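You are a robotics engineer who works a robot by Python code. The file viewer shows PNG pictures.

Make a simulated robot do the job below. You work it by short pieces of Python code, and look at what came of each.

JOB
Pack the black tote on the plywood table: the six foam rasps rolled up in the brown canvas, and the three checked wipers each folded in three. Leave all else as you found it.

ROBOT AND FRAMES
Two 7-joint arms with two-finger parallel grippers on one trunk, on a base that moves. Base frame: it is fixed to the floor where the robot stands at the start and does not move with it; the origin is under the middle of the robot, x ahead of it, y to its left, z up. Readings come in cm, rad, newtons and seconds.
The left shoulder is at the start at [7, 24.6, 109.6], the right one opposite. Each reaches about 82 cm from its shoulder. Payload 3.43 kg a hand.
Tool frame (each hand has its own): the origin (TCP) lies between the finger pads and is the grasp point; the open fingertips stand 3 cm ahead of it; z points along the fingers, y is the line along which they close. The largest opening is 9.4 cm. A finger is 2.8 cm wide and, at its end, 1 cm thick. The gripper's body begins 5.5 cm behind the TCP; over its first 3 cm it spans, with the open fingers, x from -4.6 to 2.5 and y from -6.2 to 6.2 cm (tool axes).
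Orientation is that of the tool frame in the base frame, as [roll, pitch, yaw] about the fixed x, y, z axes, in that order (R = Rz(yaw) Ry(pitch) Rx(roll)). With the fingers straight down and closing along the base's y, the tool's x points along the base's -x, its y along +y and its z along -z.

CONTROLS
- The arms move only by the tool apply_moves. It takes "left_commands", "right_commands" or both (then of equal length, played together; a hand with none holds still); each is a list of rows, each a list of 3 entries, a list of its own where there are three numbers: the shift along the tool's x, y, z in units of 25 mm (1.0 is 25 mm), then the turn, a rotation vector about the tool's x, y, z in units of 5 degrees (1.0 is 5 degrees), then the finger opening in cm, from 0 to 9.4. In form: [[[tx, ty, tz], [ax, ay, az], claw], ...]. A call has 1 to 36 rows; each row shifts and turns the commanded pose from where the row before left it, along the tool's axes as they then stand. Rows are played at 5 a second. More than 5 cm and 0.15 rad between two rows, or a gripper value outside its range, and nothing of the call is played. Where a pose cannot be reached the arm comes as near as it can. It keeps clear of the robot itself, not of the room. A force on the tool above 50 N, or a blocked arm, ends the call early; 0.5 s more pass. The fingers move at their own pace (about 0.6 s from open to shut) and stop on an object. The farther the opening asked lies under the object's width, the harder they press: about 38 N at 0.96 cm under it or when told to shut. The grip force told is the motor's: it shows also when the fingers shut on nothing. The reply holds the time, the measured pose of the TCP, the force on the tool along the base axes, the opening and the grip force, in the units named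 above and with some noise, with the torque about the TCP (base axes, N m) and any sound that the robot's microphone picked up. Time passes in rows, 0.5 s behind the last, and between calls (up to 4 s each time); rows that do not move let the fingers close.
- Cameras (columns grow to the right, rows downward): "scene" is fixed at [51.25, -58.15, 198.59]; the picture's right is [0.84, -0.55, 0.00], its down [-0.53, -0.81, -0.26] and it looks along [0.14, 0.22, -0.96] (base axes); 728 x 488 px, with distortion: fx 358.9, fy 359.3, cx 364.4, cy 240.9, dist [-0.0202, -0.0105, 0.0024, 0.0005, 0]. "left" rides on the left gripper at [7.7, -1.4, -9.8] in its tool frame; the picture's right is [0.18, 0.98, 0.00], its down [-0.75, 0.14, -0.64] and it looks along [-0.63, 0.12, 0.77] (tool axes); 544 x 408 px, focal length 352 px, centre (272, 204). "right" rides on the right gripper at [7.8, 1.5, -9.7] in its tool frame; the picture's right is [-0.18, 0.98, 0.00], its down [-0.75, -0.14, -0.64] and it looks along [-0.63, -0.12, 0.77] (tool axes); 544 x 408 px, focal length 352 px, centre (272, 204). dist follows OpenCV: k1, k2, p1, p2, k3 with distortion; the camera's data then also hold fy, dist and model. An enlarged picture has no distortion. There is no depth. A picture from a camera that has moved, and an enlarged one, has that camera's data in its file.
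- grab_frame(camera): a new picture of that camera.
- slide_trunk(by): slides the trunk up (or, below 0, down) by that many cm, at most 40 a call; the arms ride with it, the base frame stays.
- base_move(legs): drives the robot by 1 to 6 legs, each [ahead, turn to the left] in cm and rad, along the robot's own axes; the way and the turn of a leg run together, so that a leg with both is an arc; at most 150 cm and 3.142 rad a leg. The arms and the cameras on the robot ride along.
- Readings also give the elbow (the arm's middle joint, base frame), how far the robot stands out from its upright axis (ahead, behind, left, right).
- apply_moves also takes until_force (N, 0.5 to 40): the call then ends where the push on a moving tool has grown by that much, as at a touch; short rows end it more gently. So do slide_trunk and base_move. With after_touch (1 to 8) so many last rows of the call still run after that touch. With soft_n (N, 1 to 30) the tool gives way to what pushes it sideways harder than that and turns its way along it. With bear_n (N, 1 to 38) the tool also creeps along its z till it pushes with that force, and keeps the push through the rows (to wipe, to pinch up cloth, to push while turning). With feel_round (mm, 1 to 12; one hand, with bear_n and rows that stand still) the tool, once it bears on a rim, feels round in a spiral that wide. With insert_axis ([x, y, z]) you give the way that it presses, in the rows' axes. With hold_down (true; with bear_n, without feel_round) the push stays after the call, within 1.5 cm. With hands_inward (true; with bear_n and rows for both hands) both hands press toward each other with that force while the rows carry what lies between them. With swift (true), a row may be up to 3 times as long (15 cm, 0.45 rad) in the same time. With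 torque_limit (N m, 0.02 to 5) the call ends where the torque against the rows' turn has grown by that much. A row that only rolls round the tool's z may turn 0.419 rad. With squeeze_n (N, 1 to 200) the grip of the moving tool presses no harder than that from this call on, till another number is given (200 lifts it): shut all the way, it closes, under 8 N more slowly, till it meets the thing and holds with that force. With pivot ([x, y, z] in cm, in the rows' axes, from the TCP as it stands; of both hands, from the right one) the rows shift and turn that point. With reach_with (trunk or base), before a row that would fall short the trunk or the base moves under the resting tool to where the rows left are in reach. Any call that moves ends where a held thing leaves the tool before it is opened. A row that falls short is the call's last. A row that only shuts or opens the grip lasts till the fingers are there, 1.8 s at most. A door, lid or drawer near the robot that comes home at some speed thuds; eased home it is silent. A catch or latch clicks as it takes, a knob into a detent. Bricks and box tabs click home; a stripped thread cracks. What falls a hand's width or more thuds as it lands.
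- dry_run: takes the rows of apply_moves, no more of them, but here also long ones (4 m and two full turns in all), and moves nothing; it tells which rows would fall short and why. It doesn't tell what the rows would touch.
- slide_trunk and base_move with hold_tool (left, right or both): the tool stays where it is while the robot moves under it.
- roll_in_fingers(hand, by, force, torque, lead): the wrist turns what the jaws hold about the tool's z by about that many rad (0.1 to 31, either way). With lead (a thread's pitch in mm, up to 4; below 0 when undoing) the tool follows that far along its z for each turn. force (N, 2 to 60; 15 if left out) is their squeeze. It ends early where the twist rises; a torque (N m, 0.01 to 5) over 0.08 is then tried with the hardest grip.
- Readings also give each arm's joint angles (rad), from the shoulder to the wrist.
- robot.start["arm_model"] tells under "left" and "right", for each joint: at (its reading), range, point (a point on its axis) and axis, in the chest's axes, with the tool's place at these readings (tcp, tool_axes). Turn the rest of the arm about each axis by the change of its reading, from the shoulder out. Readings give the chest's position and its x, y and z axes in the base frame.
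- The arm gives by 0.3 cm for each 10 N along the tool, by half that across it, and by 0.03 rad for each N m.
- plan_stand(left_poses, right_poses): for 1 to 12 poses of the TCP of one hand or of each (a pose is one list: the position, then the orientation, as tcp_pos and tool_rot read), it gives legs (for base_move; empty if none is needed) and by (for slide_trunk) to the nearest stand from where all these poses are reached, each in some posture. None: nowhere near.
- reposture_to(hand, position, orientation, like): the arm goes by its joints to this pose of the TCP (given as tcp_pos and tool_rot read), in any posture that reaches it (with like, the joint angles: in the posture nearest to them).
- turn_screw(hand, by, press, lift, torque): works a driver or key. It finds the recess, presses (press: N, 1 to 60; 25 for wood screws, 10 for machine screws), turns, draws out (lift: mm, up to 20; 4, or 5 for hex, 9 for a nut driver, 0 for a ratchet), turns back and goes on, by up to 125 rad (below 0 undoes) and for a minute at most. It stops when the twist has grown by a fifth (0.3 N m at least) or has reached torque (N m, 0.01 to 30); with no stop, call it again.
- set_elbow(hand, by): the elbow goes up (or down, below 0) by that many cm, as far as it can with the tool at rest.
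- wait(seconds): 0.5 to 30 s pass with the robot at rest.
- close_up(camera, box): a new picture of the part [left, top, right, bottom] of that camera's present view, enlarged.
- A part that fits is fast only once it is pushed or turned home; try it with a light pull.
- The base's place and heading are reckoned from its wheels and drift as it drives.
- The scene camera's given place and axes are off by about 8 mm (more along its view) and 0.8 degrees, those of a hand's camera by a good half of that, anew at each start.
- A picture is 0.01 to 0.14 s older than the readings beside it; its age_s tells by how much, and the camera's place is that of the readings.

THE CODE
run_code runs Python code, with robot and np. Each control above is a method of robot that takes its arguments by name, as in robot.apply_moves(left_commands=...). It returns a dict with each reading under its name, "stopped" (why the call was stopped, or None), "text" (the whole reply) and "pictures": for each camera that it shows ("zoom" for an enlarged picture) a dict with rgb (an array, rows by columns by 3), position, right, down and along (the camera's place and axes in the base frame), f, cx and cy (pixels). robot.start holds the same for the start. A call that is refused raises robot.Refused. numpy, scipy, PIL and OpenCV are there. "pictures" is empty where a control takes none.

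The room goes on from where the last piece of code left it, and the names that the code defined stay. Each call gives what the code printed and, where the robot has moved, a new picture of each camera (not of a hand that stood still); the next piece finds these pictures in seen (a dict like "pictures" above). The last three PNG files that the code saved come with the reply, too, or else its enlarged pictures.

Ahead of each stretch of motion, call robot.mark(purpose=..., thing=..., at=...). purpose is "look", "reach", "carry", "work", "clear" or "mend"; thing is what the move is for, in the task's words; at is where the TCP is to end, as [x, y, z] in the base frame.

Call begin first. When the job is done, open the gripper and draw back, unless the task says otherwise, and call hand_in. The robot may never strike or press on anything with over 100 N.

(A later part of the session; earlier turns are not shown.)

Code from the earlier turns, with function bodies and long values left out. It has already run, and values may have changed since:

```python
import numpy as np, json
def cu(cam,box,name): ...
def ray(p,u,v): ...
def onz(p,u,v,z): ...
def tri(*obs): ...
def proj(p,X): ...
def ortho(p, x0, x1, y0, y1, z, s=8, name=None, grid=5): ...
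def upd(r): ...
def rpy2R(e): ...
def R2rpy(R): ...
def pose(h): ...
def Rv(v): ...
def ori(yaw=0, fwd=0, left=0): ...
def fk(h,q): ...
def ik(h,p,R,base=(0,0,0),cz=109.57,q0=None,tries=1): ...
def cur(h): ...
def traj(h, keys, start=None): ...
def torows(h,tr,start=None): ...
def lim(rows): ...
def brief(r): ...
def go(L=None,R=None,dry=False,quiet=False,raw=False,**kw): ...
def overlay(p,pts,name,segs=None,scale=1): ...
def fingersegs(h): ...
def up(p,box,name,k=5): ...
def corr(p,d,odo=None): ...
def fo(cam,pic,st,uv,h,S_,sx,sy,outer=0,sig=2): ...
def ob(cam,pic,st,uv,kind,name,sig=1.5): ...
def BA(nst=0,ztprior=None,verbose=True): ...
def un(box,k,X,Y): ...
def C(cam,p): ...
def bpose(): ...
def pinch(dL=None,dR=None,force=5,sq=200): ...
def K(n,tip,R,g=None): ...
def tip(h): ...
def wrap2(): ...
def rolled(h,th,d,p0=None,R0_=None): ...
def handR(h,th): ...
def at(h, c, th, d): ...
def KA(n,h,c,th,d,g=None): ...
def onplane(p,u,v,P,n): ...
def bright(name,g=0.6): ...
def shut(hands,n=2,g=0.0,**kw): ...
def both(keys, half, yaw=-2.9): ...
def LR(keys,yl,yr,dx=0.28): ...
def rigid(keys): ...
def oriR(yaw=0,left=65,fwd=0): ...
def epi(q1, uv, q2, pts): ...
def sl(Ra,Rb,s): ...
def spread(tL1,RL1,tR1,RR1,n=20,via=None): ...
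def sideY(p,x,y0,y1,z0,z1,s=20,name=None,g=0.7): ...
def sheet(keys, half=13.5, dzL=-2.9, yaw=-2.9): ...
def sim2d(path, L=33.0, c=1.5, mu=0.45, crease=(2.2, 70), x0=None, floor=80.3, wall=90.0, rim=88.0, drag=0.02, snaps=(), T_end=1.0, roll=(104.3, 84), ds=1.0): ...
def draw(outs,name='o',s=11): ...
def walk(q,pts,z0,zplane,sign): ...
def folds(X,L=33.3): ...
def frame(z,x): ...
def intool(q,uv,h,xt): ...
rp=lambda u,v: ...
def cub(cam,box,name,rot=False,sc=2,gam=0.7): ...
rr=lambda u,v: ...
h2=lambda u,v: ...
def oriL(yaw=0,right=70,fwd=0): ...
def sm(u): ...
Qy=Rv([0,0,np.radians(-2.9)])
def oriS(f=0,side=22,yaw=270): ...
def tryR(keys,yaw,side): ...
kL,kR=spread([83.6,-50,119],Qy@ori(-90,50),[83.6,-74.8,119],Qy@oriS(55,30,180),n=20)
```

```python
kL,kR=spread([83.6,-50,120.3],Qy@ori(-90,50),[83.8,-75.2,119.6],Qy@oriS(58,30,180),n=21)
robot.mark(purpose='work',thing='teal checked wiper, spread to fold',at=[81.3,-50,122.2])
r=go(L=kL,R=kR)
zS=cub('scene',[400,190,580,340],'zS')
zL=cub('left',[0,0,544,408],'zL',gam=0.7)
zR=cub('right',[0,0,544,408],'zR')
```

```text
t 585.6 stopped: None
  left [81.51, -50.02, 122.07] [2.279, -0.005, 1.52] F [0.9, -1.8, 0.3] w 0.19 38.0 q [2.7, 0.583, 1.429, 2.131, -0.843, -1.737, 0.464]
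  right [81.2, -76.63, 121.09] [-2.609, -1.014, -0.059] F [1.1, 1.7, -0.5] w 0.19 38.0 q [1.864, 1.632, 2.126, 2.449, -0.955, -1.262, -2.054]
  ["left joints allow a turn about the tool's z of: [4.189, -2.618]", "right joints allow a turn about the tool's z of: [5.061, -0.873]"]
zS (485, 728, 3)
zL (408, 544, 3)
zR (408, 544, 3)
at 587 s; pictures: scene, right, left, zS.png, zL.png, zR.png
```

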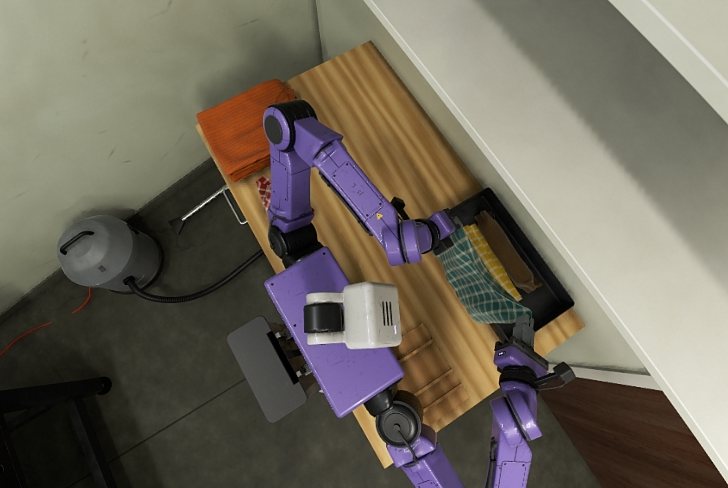

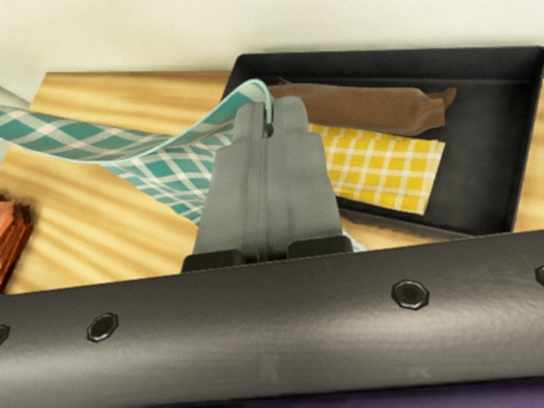

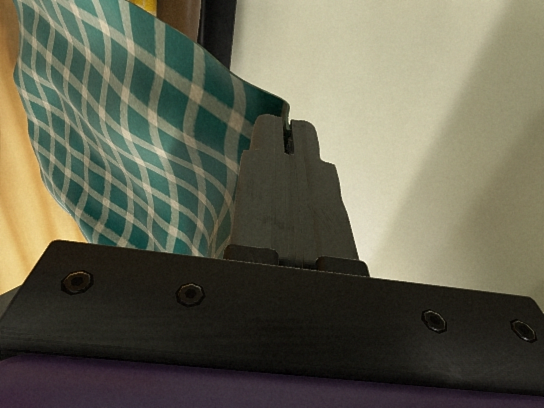

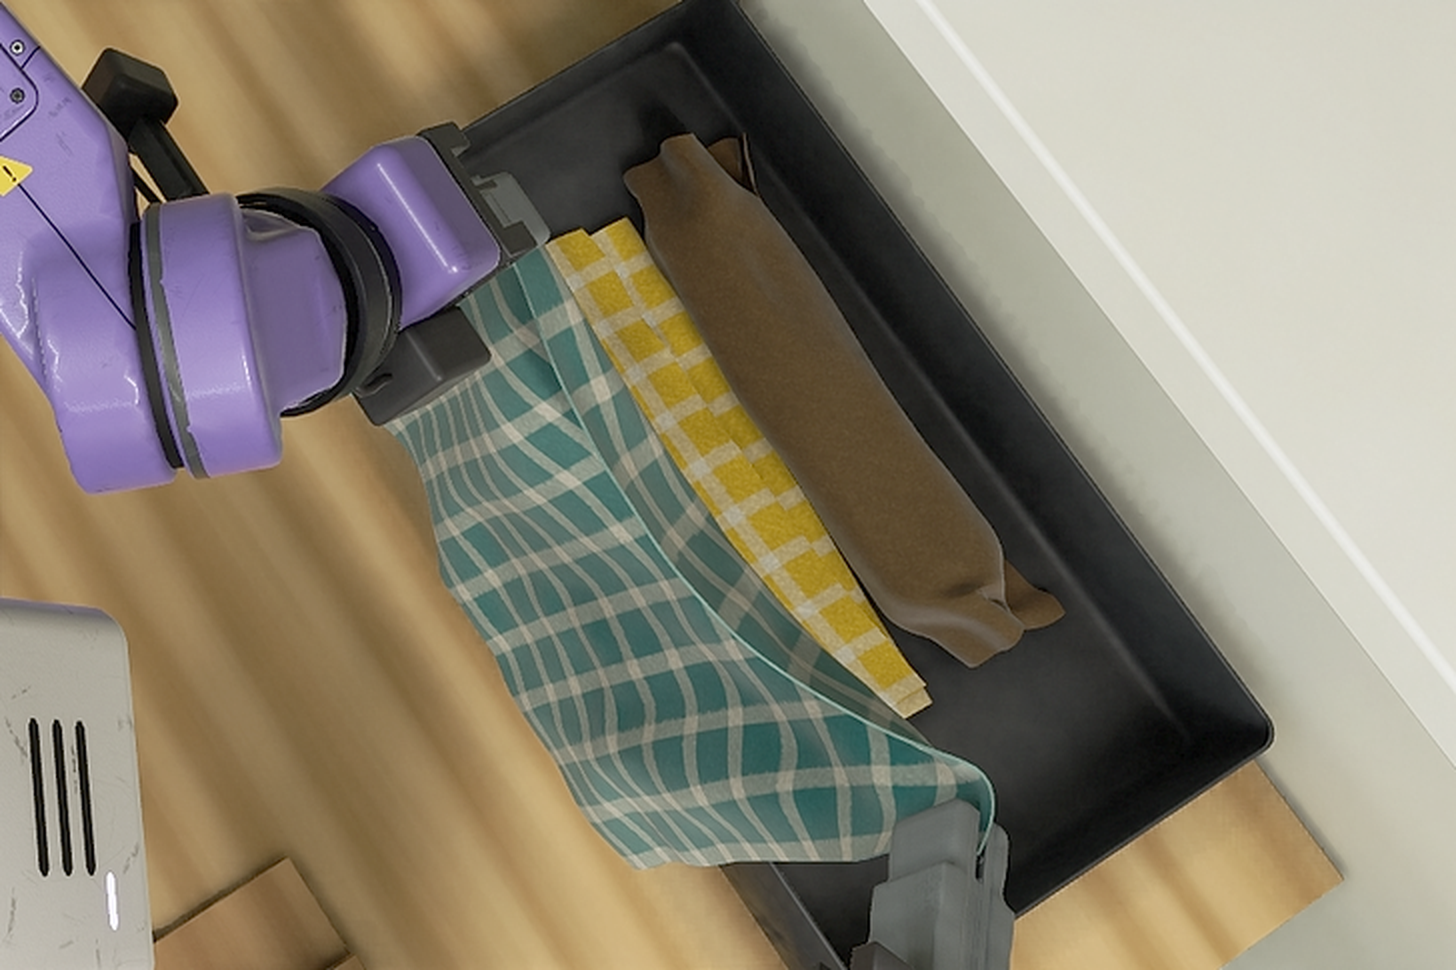

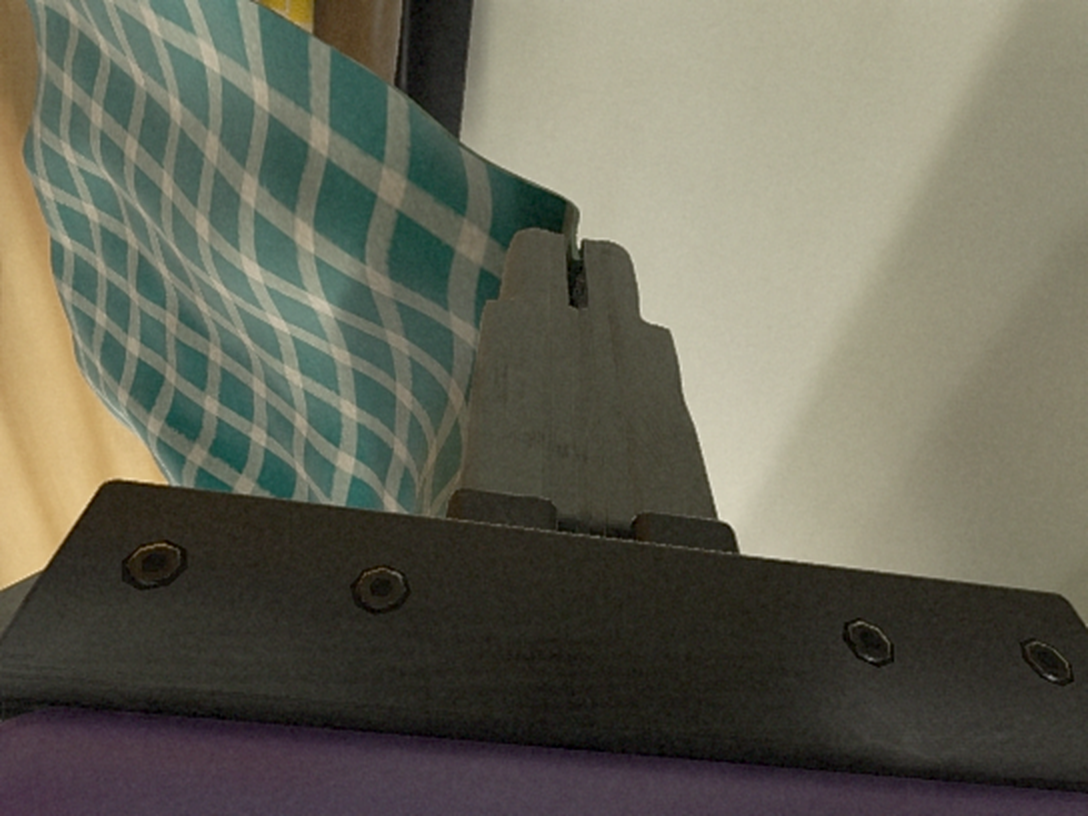

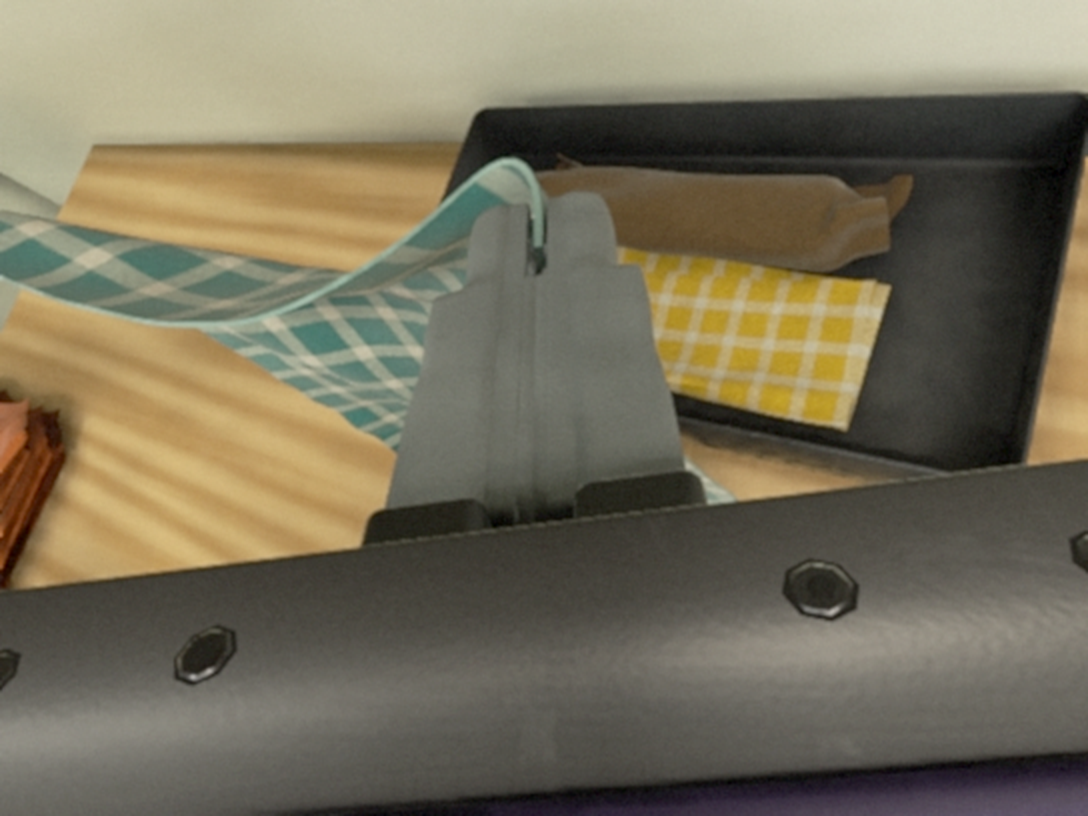

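```python
qS=C('scene',zS); qR=C('right',zR); qL=C('left',zL)
poly=[h2(*a) for a in [(505,240),(520,265),(560,380),(620,490),(680,575),(760,655),(860,715),(950,755),(990,790),(985,850)]]
pts=[]
for uv in [(0,275),(80,305),(170,325),(270,320),(350,280),(430,220),(500,160)]:
    X,e,w=epi(qR,h2(*uv),qS,poly); pts.append(X); print(X.round(1),e,w*2)
pts=np.array(pts); print(np.linalg.norm(np.diff(pts,axis=0),axis=1).sum(), tip('left'),tip('right'))
for z in(85,87,89): print(z,[onz(qS,*h2(*uv),z).round(1) for uv in [(635,865),(575,800),(500,670),(440,575),(415,460),(385,425)]])
for uv in [(28,150),(50,250),(80,370),(165,480)]:
    X,e,w=epi(qL,h2(*uv),qS,[h2(*a) for a in [(635,865),(575,800),(500,670),(440,575),(415,460),(385,425)]]); print(X.round(1),e,w*2)
zS2=cub('scene',[430,225,550,330],'zS2')
```

```text
[ 81.7 -57.2 120.7] 0.0 [576.55 410.34]
[ 81.1 -62.5 121. ] 0.0 [659.31 545.69]
[ 81.5 -63.7 119.4] 0.14 [680. 575.]
[ 83.  -63.2 116. ] 0.0 [667.59 557.41]
[ 90.5 -51.1 102.5] 0.0 [526.9  284.83]
[ 84.3 -72.1 120.1] 0.01 [903.45 734.31]
[ 84.9 -74.3 121.2] 0.0 [974.83 776.72]
61.460173184827376 [ 83.79 -50.13 120.12] [ 83.48 -75.24 119.72]
85 [array([ 84.3, -75.6,  85. ]), array([ 83.7, -71.6,  85. ]), array([ 84.5, -64.6,  85. ]), array([ 84.9, -59.2,  85. ]), array([ 87.3, -53.8,  85. ]), array([ 87.2, -51.6,  85. ])]
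87 [array([ 83.7, -75.3,  87. ]), array([ 83.2, -71.4,  87. ]), array([ 83.9, -64.5,  87. ]), array([ 84.3, -59.2,  87. ]), array([ 86.7, -53.9,  87. ]), array([ 86.5, -51.7,  87. ])]
89 [array([ 83.1, -75. ,  89. ]), array([ 82.6, -71.1,  89. ]), array([ 83.3, -64.4,  89. ]), array([ 83.7, -59.2,  89. ]), array([ 86.1, -54. ,  89. ]), array([ 85.9, -51.8,  89. ])]
[ 90.  -69.3  64.9] 0.0 [533.62 728.28]
[ 87.  -72.9  73.4] 0.06 [575. 800.]
[ 82.3 -71.   89.8] 0.1 [575. 800.]
[ 77.5 -57.  113.3] 0.01 [426.21 511.55]
zS2 (485, 728, 3)
at 587 s; pictures: zS2.png
```

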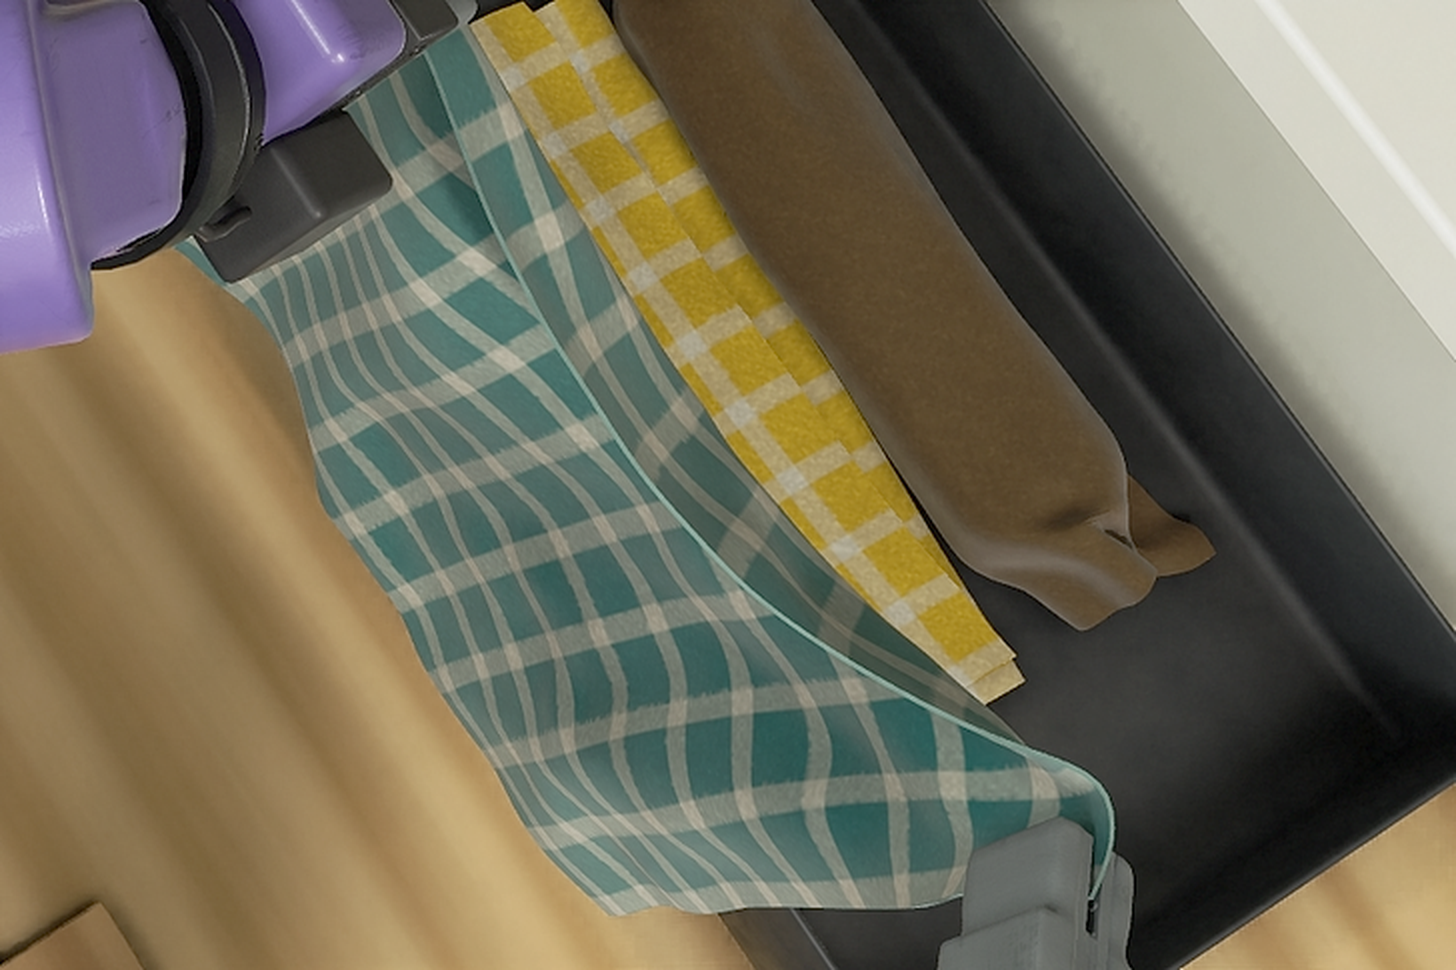

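```python
zS3=cub('scene',[455,285,530,335],'zS3')
zL3=cub('left',[0,0,160,120],'zL3')
zL4=cub('left',[0,100,240,280],'zL4')
```

```text
zS3 (485, 728, 3)
zL3 (408, 544, 3)
zL4 (408, 544, 3)
at 587 s; pictures: zS3.png, zL3.png, zL4.png
```

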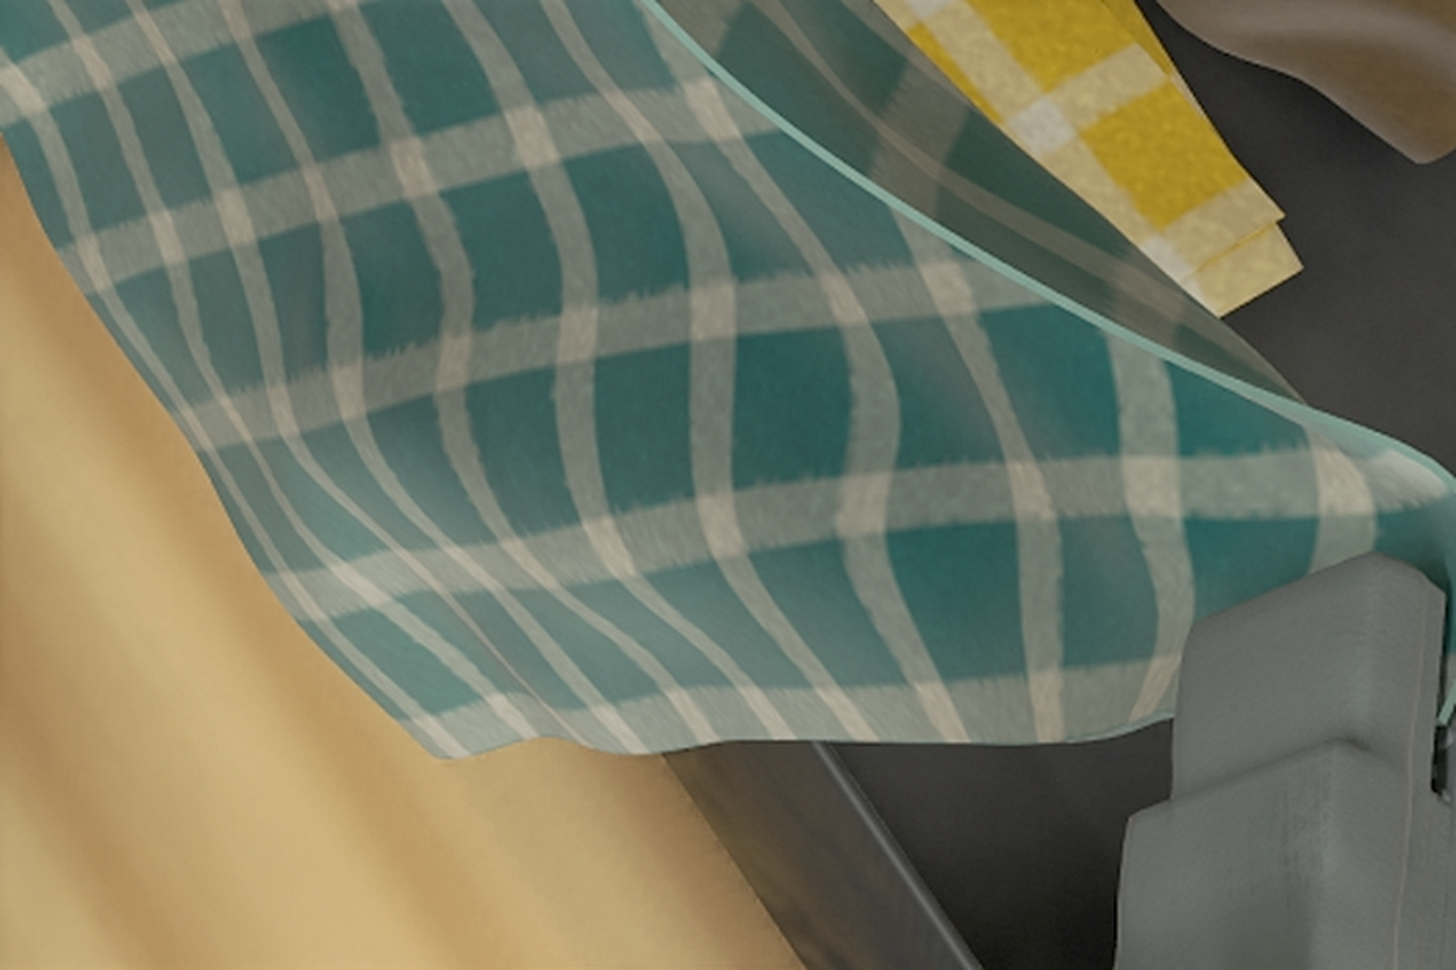

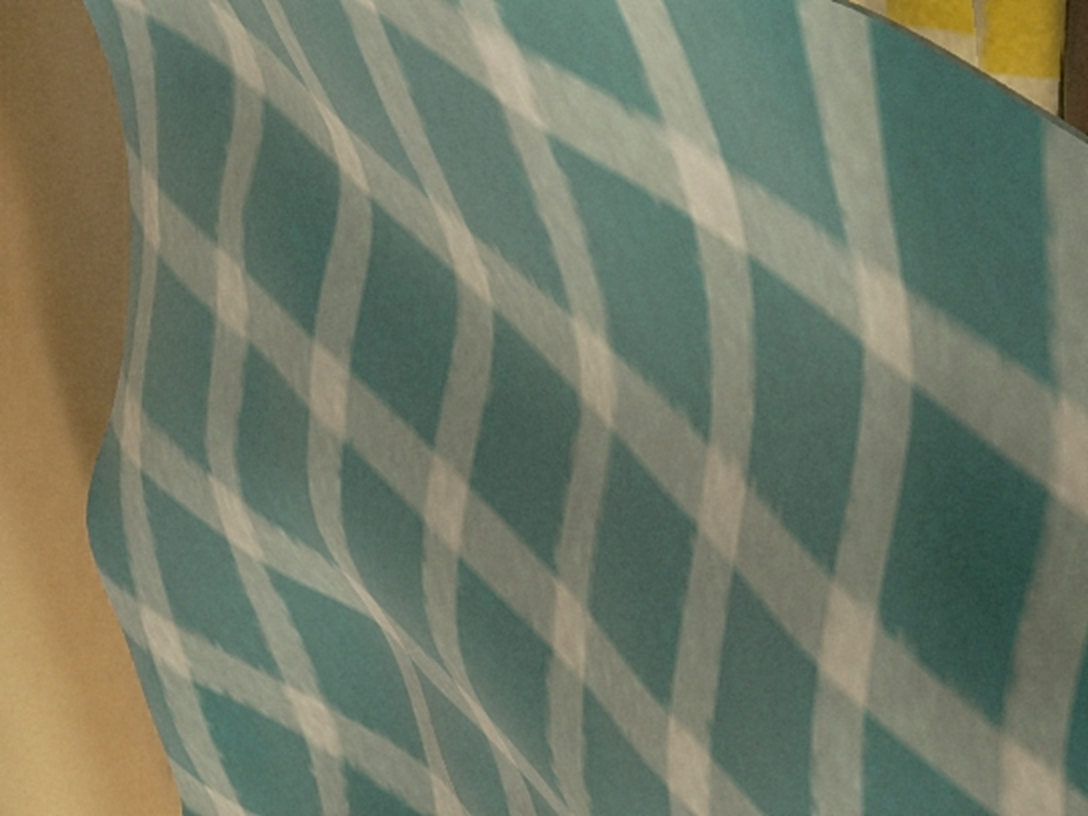

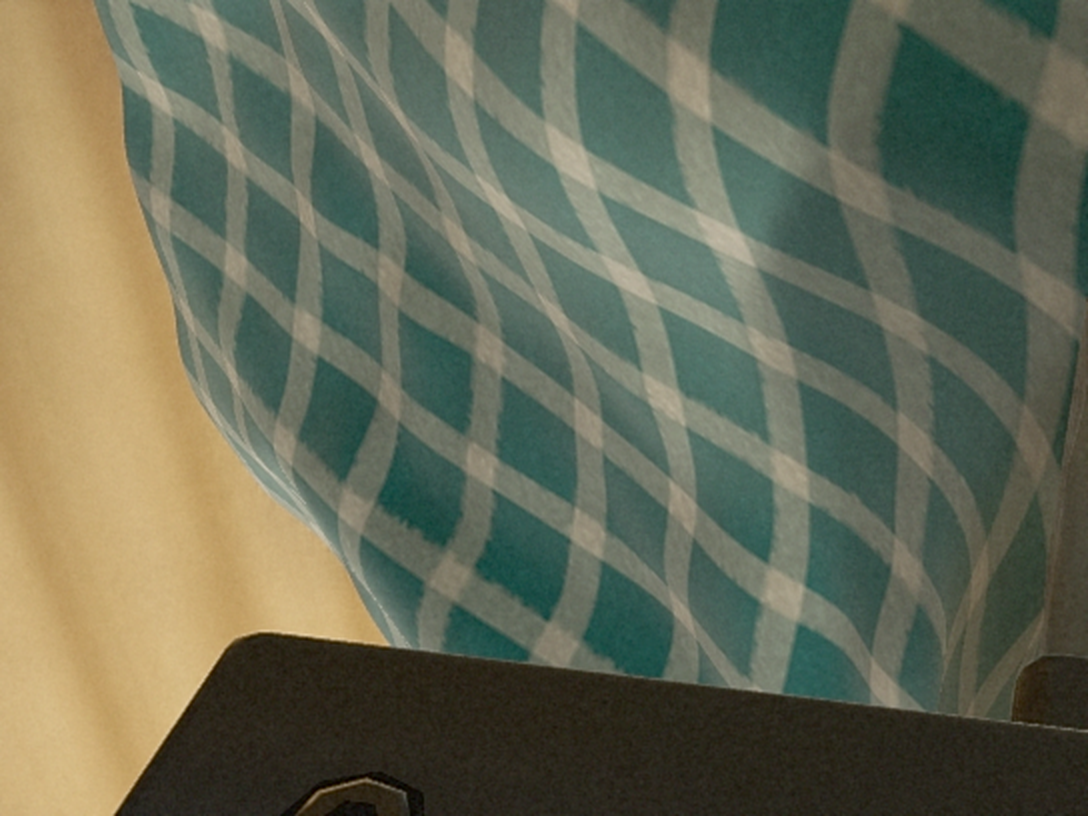

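```python
qS2=C('scene',zS2); qL3=C('left',zL3); qL4=C('left',zL4); qS3=C('scene',zS3)
Sx=[(250,288),(294,352),(320,432),(356,514),(408,597),(450,676),(500,757),(545,838)]
for nm,q,uv in [('3',qL3,(148,210)),('4',qL3,(128,430)),('5',qL3,(165,645)),('6',qL4,(152,92)),('7',qL4,(163,212))]:
    best=sorted([(tri((q,*h2(*uv)),(qS2,*h2(*s)))[1][0],i,tri((q,*h2(*uv)),(qS2,*h2(*s)))[0].round(1).tolist()) for i,s in enumerate(Sx)])
    print(nm,best[:2])
```

```text
3 [(0.11, 2, [87.3, -57.3, 82.2]), (0.34, 1, [85.4, -54.8, 89.8])]
4 [(0.08, 4, [88.7, -64.1, 73.7]), (0.11, 5, [91.2, -67.9, 64.2])]
5 [(0.05, 6, [89.7, -71.3, 67.7]), (0.1, 5, [87.4, -67.1, 76.2])]
6 [(0.0, 5, [85.3, -66.6, 83.7]), (0.07, 6, [87.1, -70.4, 77.0])]
7 [(0.08, 7, [86.1, -73.4, 78.6]), (0.19, 6, [84.7, -69.7, 84.4])]
at 587 s; pictures: none, as the robot has not moved
```

```python
Lx=[(qL3,(148,210)),(qL3,(128,430)),(qL3,(165,645)),(qL4,(152,92)),(qL4,(163,212))]
for off in(0,1,2):
    X=[tri((q,*h2(*uv)),(qS2,*h2(*Sx[i+off]))) for i,(q,uv) in enumerate(Lx)]
    P_=np.array([x[0] for x in X]); print(off,P_.round(1).tolist(),[x[1][0] for x in X],np.linalg.norm(np.diff(P_,axis=0),axis=1).round(2))
# single-view depth along the third vertical stripe, spacing 3 cm, from the left camera
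for per in(3.0,):
    rays=[ray(qL3,*h2(*uv)) for uv in [(1030,790),(845,650),(720,510),(592,368),(460,245),(343,160),(240,55)]]
    o=rays[0][0]
    for d0 in(20,22,24,26):
        X=[o+rays[0][1]*d0]
        for _,d in rays[1:]:
            w=X[-1]-o; b=d@w; disc=b*b-(w@w-per*per)
            X.append(o+d*(b+np.sqrt(max(disc,0))))
        print(d0,np.array(X).round(1).tolist())
```

```text
0 [[83.4, -52.6, 96.2], [83.0, -55.0, 96.1], [82.4, -57.5, 95.9], [82.4, -60.2, 95.1], [82.2, -63.2, 94.5]] [0.37, 0.75, 0.5, 0.19, 0.34] [2.42 2.57 2.85 3.06]
1 [[85.4, -54.8, 89.8], [84.4, -57.4, 90.0], [83.8, -60.3, 90.2], [83.9, -63.4, 89.4], [83.3, -66.2, 89.8]] [0.34, 0.4, 0.28, 0.15, 0.22] [2.83 2.92 3.26 2.88]
2 [[87.3, -57.3, 82.2], [86.2, -60.4, 82.7], [85.6, -63.7, 83.3], [85.3, -66.6, 83.7], [84.7, -69.7, 84.4]] [0.11, 0.14, 0.25, 0.0, 0.19] [3.28 3.39 3.02 3.21]
20 [[82.7, -51.8, 112.4], [83.0, -52.0, 109.4], [83.6, -52.1, 106.5], [84.1, -51.9, 103.5], [84.3, -51.7, 100.5], [84.6, -51.8, 97.6], [84.9, -51.6, 94.6]]
22 [[83.7, -52.8, 110.9], [83.8, -52.9, 107.9], [84.4, -52.8, 105.0], [84.8, -52.5, 102.0], [85.0, -52.3, 99.0], [85.2, -52.3, 96.1], [85.4, -52.1, 93.1]]
24 [[84.6, -53.8, 109.5], [84.6, -53.7, 106.5], [85.1, -53.5, 103.5], [85.4, -53.1, 100.6], [85.6, -52.8, 97.6], [85.7, -52.8, 94.6], [86.0, -52.5, 91.6]]
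26 [[85.6, -54.8, 108.0], [85.4, -54.5, 105.0], [85.8, -54.2, 102.1], [86.1, -53.8, 99.1], [86.2, -53.4, 96.1], [86.3, -53.3, 93.1], [86.5, -52.9, 90.2]]
at 587 s; pictures: none, as the robot has not moved
```

```python
for uv in [(848,430),(890,285),(876,280),(680,392),(620,248)]: print(onz(qR,*h2(*uv),81).round(1))
for uv in [(1025,682),(1017,657),(525,3),(590,0)]: print('S',onz(qS2,*h2(*uv),81).round(1))
qf=C('scene',F_scene)
for uv in [(895,475),(950,447),(1043,598),(1015,613)]: print('Sf',onz(qf,uv[0]/2,uv[1]/2,81).round(1))
import time
def mk(keys):
    t=0; P=[]
    for n,x,z,f in keys: t+=n*0.2; P.append((t,x,z,f))
    return P
cands={
'a':[(0,91,115,55),(4,92.5,112.6,54),(4,96.3,111.4,52),(3,98.5,109.2,50),(5,102.4,103.0,42),(8,92.3,93.4,24),(2,92.9,92.0,19),(4,97.6,88.0,4),(5,102.8,83.3,-15)],
'b':[(0,91,115,55),(4,92.5,112.6,54),(4,96.3,111.4,52),(3,98.5,109.2,50),(5,102.4,103.4,42),(8,92.3,93.8,24),(2,92.9,92.4,19),(4,97.6,88.2,4),(5,102.8,83.3,-15)]}
outs=[]
for k,keys in cands.items():
    P=mk(keys); t0=time.time()
    o=sim2d(P,L=31.6,crease=None,floor=81.1,snaps=[p[0] for p in P[2:7]]); outs.append(o); print(k,folds(o[-1],31.6),round(time.time()-t0))
draw(outs,'o')
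```

```text
[ 92.1 -77.1  81. ]
[103.  -77.9  81. ]
[103.3 -77.   81. ]
[ 93.1 -65.   81. ]
[105.  -56.7  81. ]
S [103.  -78.3  81. ]
S [103.4 -77.4  81. ]
S [103.7 -48.6  81. ]
S [105.8 -49.8  81. ]
Sf [ 95.  -48.1  81. ]
Sf [106.  -49.4  81. ]
Sf [102.8 -78.2  81. ]
Sf [ 97.4 -77.5  81. ]
a {'edge': np.float64(92.4), 'far': (np.float64(103.2), np.float64(10.9)), 'near': (np.float64(93.8), np.float64(11.1)), 'top': np.float64(104.0)} 3
b {'edge': np.float64(92.4), 'far': (np.float64(103.2), np.float64(10.9)), 'near': (np.float64(93.7), np.float64(11.1)), 'top': np.float64(104.0)} 3
at 587 s; pictures: o.png
```

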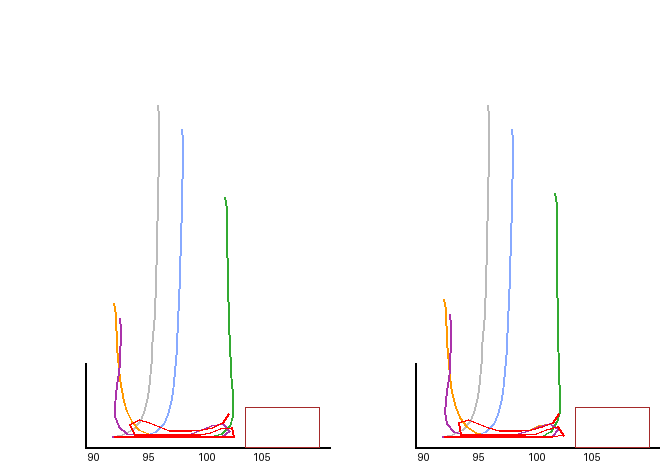

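```python
def sheet2(keys,yaw=-5.0,yc=-63.0):
    # rows, x, z, leanL, leanR, sideR, dxR, half[, dzR, grip]
    Qz=Rv([0,0,np.radians(yaw)]); kL=[];kR=[]
    for k in keys:
        n,x,z,fL,fR,sd,dx,hf=k[:8]; dz=k[8] if len(k)>8 else 0; g=k[9] if len(k)>9 else None
        c=np.array([x,yc,z])
        kL.append(K(n,c+Qz@np.array([0,hf,0]),Qz@ori(-90,fL),g)); kR.append(K(n,c+Qz@np.array([dx,-hf,dz]),Qz@oriS(fR,sd,180),g))
    return kL,kR
kL,kR=sheet2([(4,85.5,121.6,52,60,28,1.6,12.9),(5,90.8,121.6,54,62,27,1.8,13.1),(2,91.7,120.3,54,62,27,1.8,13.1),(5,91.7,114.3,52,62,26,1.8,13.1)])
go(L=kL,R=kR,dry=True)
robot.mark(purpose='carry',thing='teal checked wiper',at=[90.5,-50,116.1])
r=go(L=kL,R=kR)
zS=cub('scene',[420,195,570,345],'zS')
zL=cub('left',[0,0,400,300],'zL',gam=0.7)
zR=cub('right',[100,40,500,340],'zR')
```

```text
{'left_commands': array([1.47, 0.01]), 'right_commands': array([1.49, 0.02])} 16 every row is in reach
t 590.9 stopped: None
  left [90.65, -49.91, 115.9] [2.241, -0.005, 1.485] F [0.8, -2.4, 1.1] w 0.19 38.0 q [2.438, 0.592, 1.333, 2.105, -1.258, -1.574, 0.386]
  right [89.58, -77.31, 115.71] [-2.681, -1.084, -0.087] F [0.9, 1.3, -0.3] w 0.19 37.9 q [1.724, 1.532, 1.936, 2.4, -1.457, -1.058, -2.028]
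  ["left joints allow a turn about the tool's z of: [3.491, -2.793]", "right joints allow a turn about the tool's z of: [4.887, -0.873]"]
zS (485, 728, 3)
zL (408, 544, 3)
zR (408, 544, 3)
at 591 s; pictures: scene, right, left, zS.png, zL.png, zR.png
```

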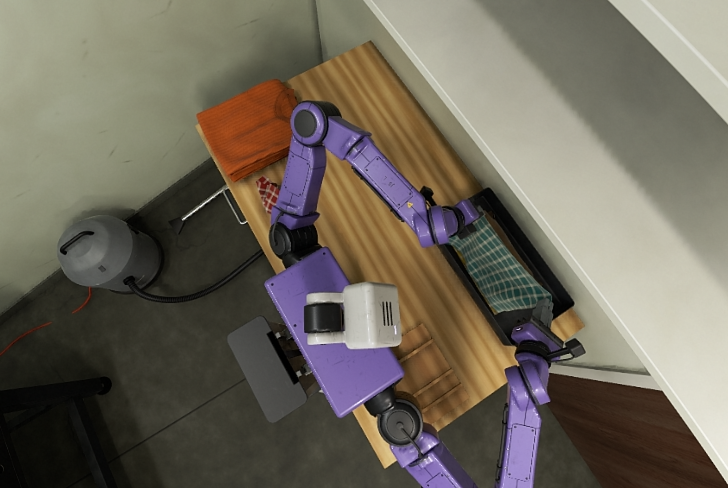

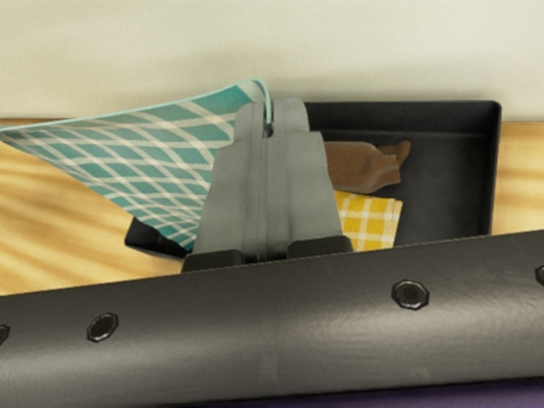

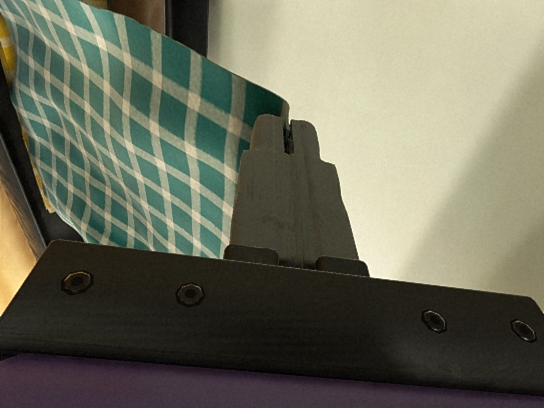

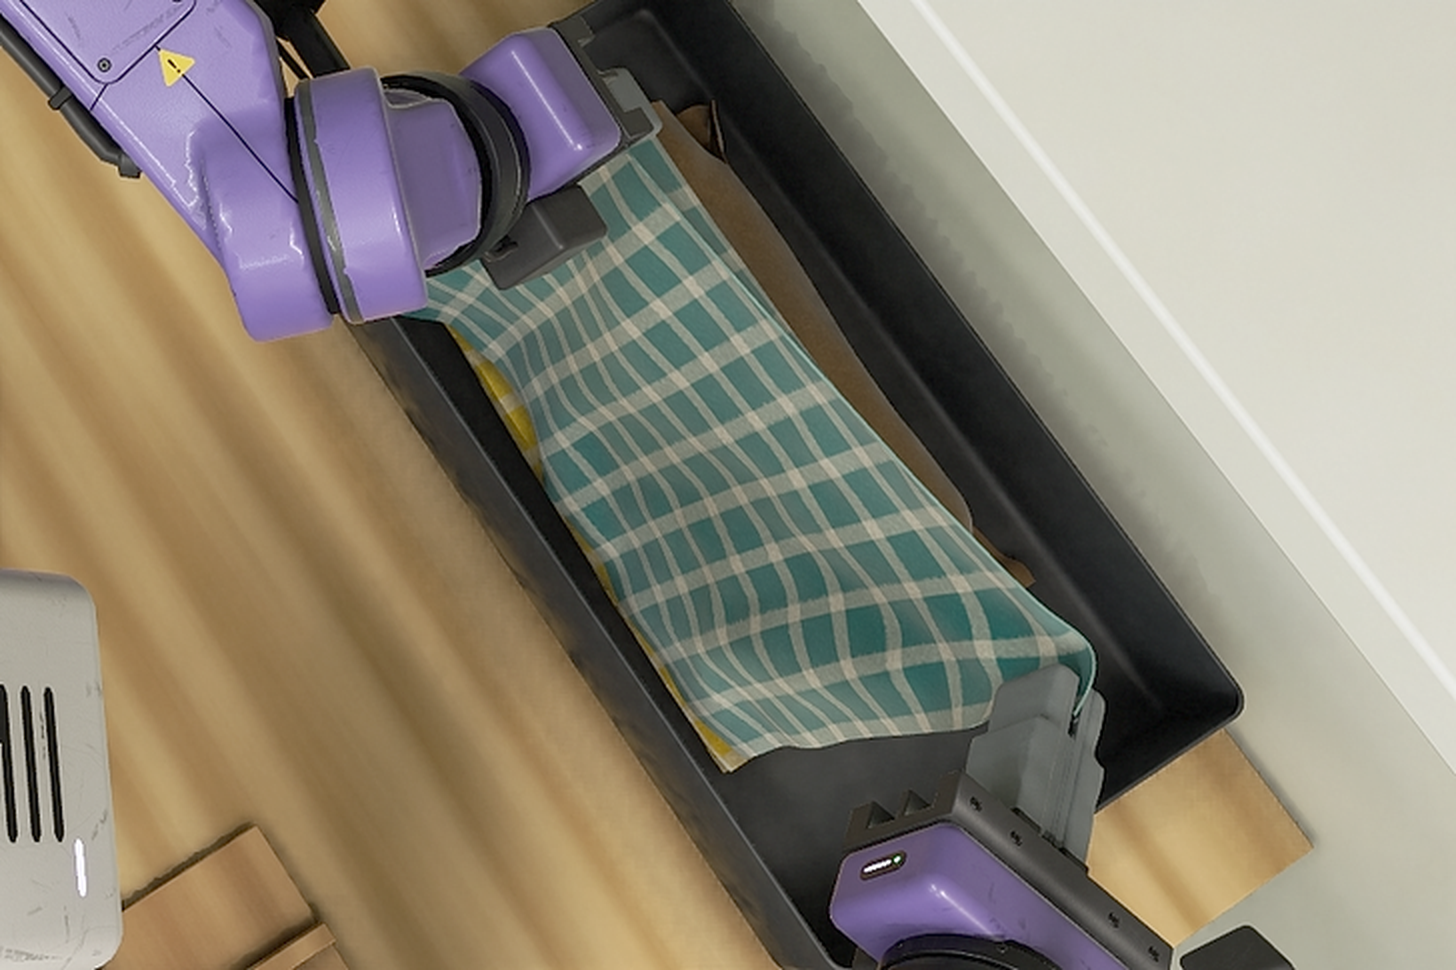

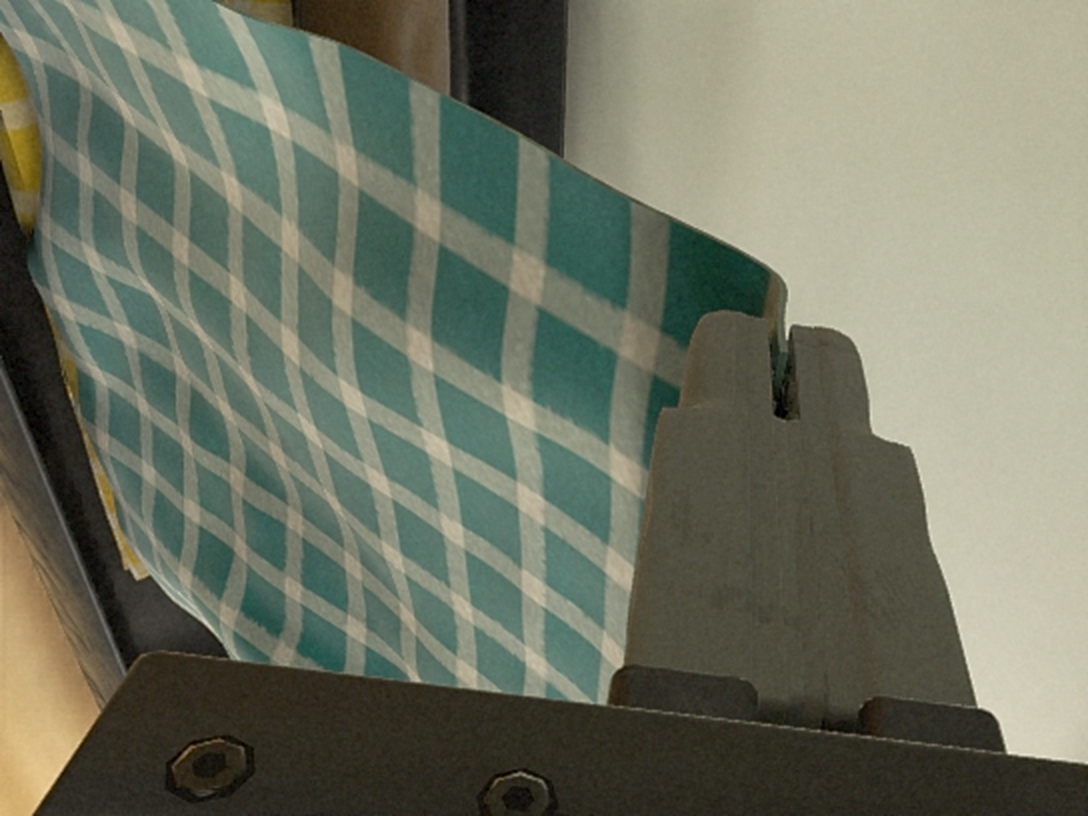

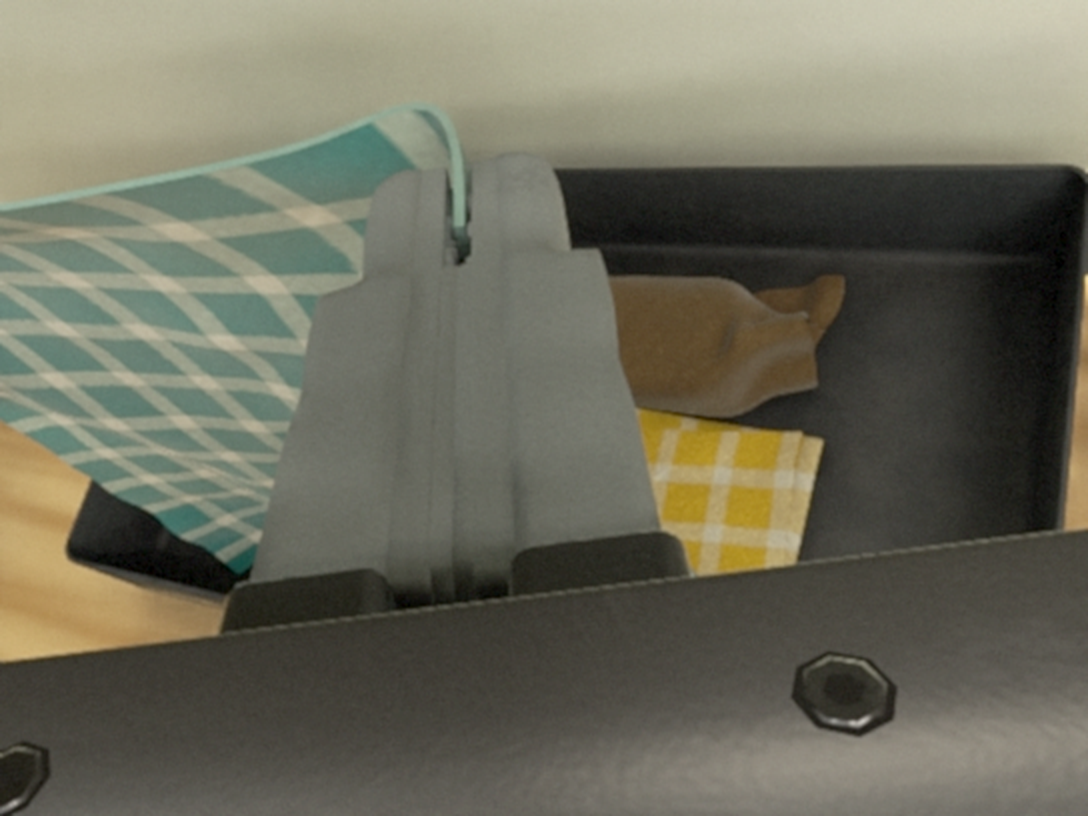

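```python
qS=C('scene',zS)
print([onz(qS,*h2(*uv),83).round(1).tolist() for uv in [(408,315),(445,325),(505,375),(540,450),(600,560),(680,700),(745,755)]])
kL,kR=sheet2([(2,92.4,113.1,52,62,26,1.8,13.1),(4,96.3,111.7,51,60,25,1.7,13.1),(3,98.5,109.4,49,58,24,1.6,13.1)])
robot.mark(purpose='work',thing='teal checked wiper, fold in three in the tote',at=[104,-50,86])
r=go(L=kL,R=kR)
zS=cub('scene',[420,195,570,345],'zS')
zL=cub('left',[0,0,400,300],'zL',gam=0.7)
```

```text
[[92.6, -49.7, 83.0], [93.9, -51.1, 83.0], [94.9, -55.0, 83.0], [94.0, -59.1, 83.0], [93.0, -65.2, 83.0], [92.0, -72.9, 83.0], [93.0, -76.8, 83.0]]
t 593.4 stopped: None
  left [97.51, -49.91, 111.07] [2.295, 0.0, 1.487] F [0.6, -2.2, 0.9] w 0.19 38.1 q [2.272, 0.543, 1.264, 1.944, -1.414, -1.449, 0.265]
  right [96.26, -77.2, 111.02] [-2.716, -1.016, -0.093] F [0.7, 2.1, -0.8] w 0.19 38.0 q [1.656, 1.358, 1.817, 2.222, -1.623, -1.025, -2.007]
  ["left joints allow a turn about the tool's z of: [3.316, -2.793]", "right joints allow a turn about the tool's z of: [4.887, -0.873]"]
zS (485, 728, 3)
zL (408, 544, 3)
at 594 s; pictures: scene, right, left, zS.png, zL.png
```

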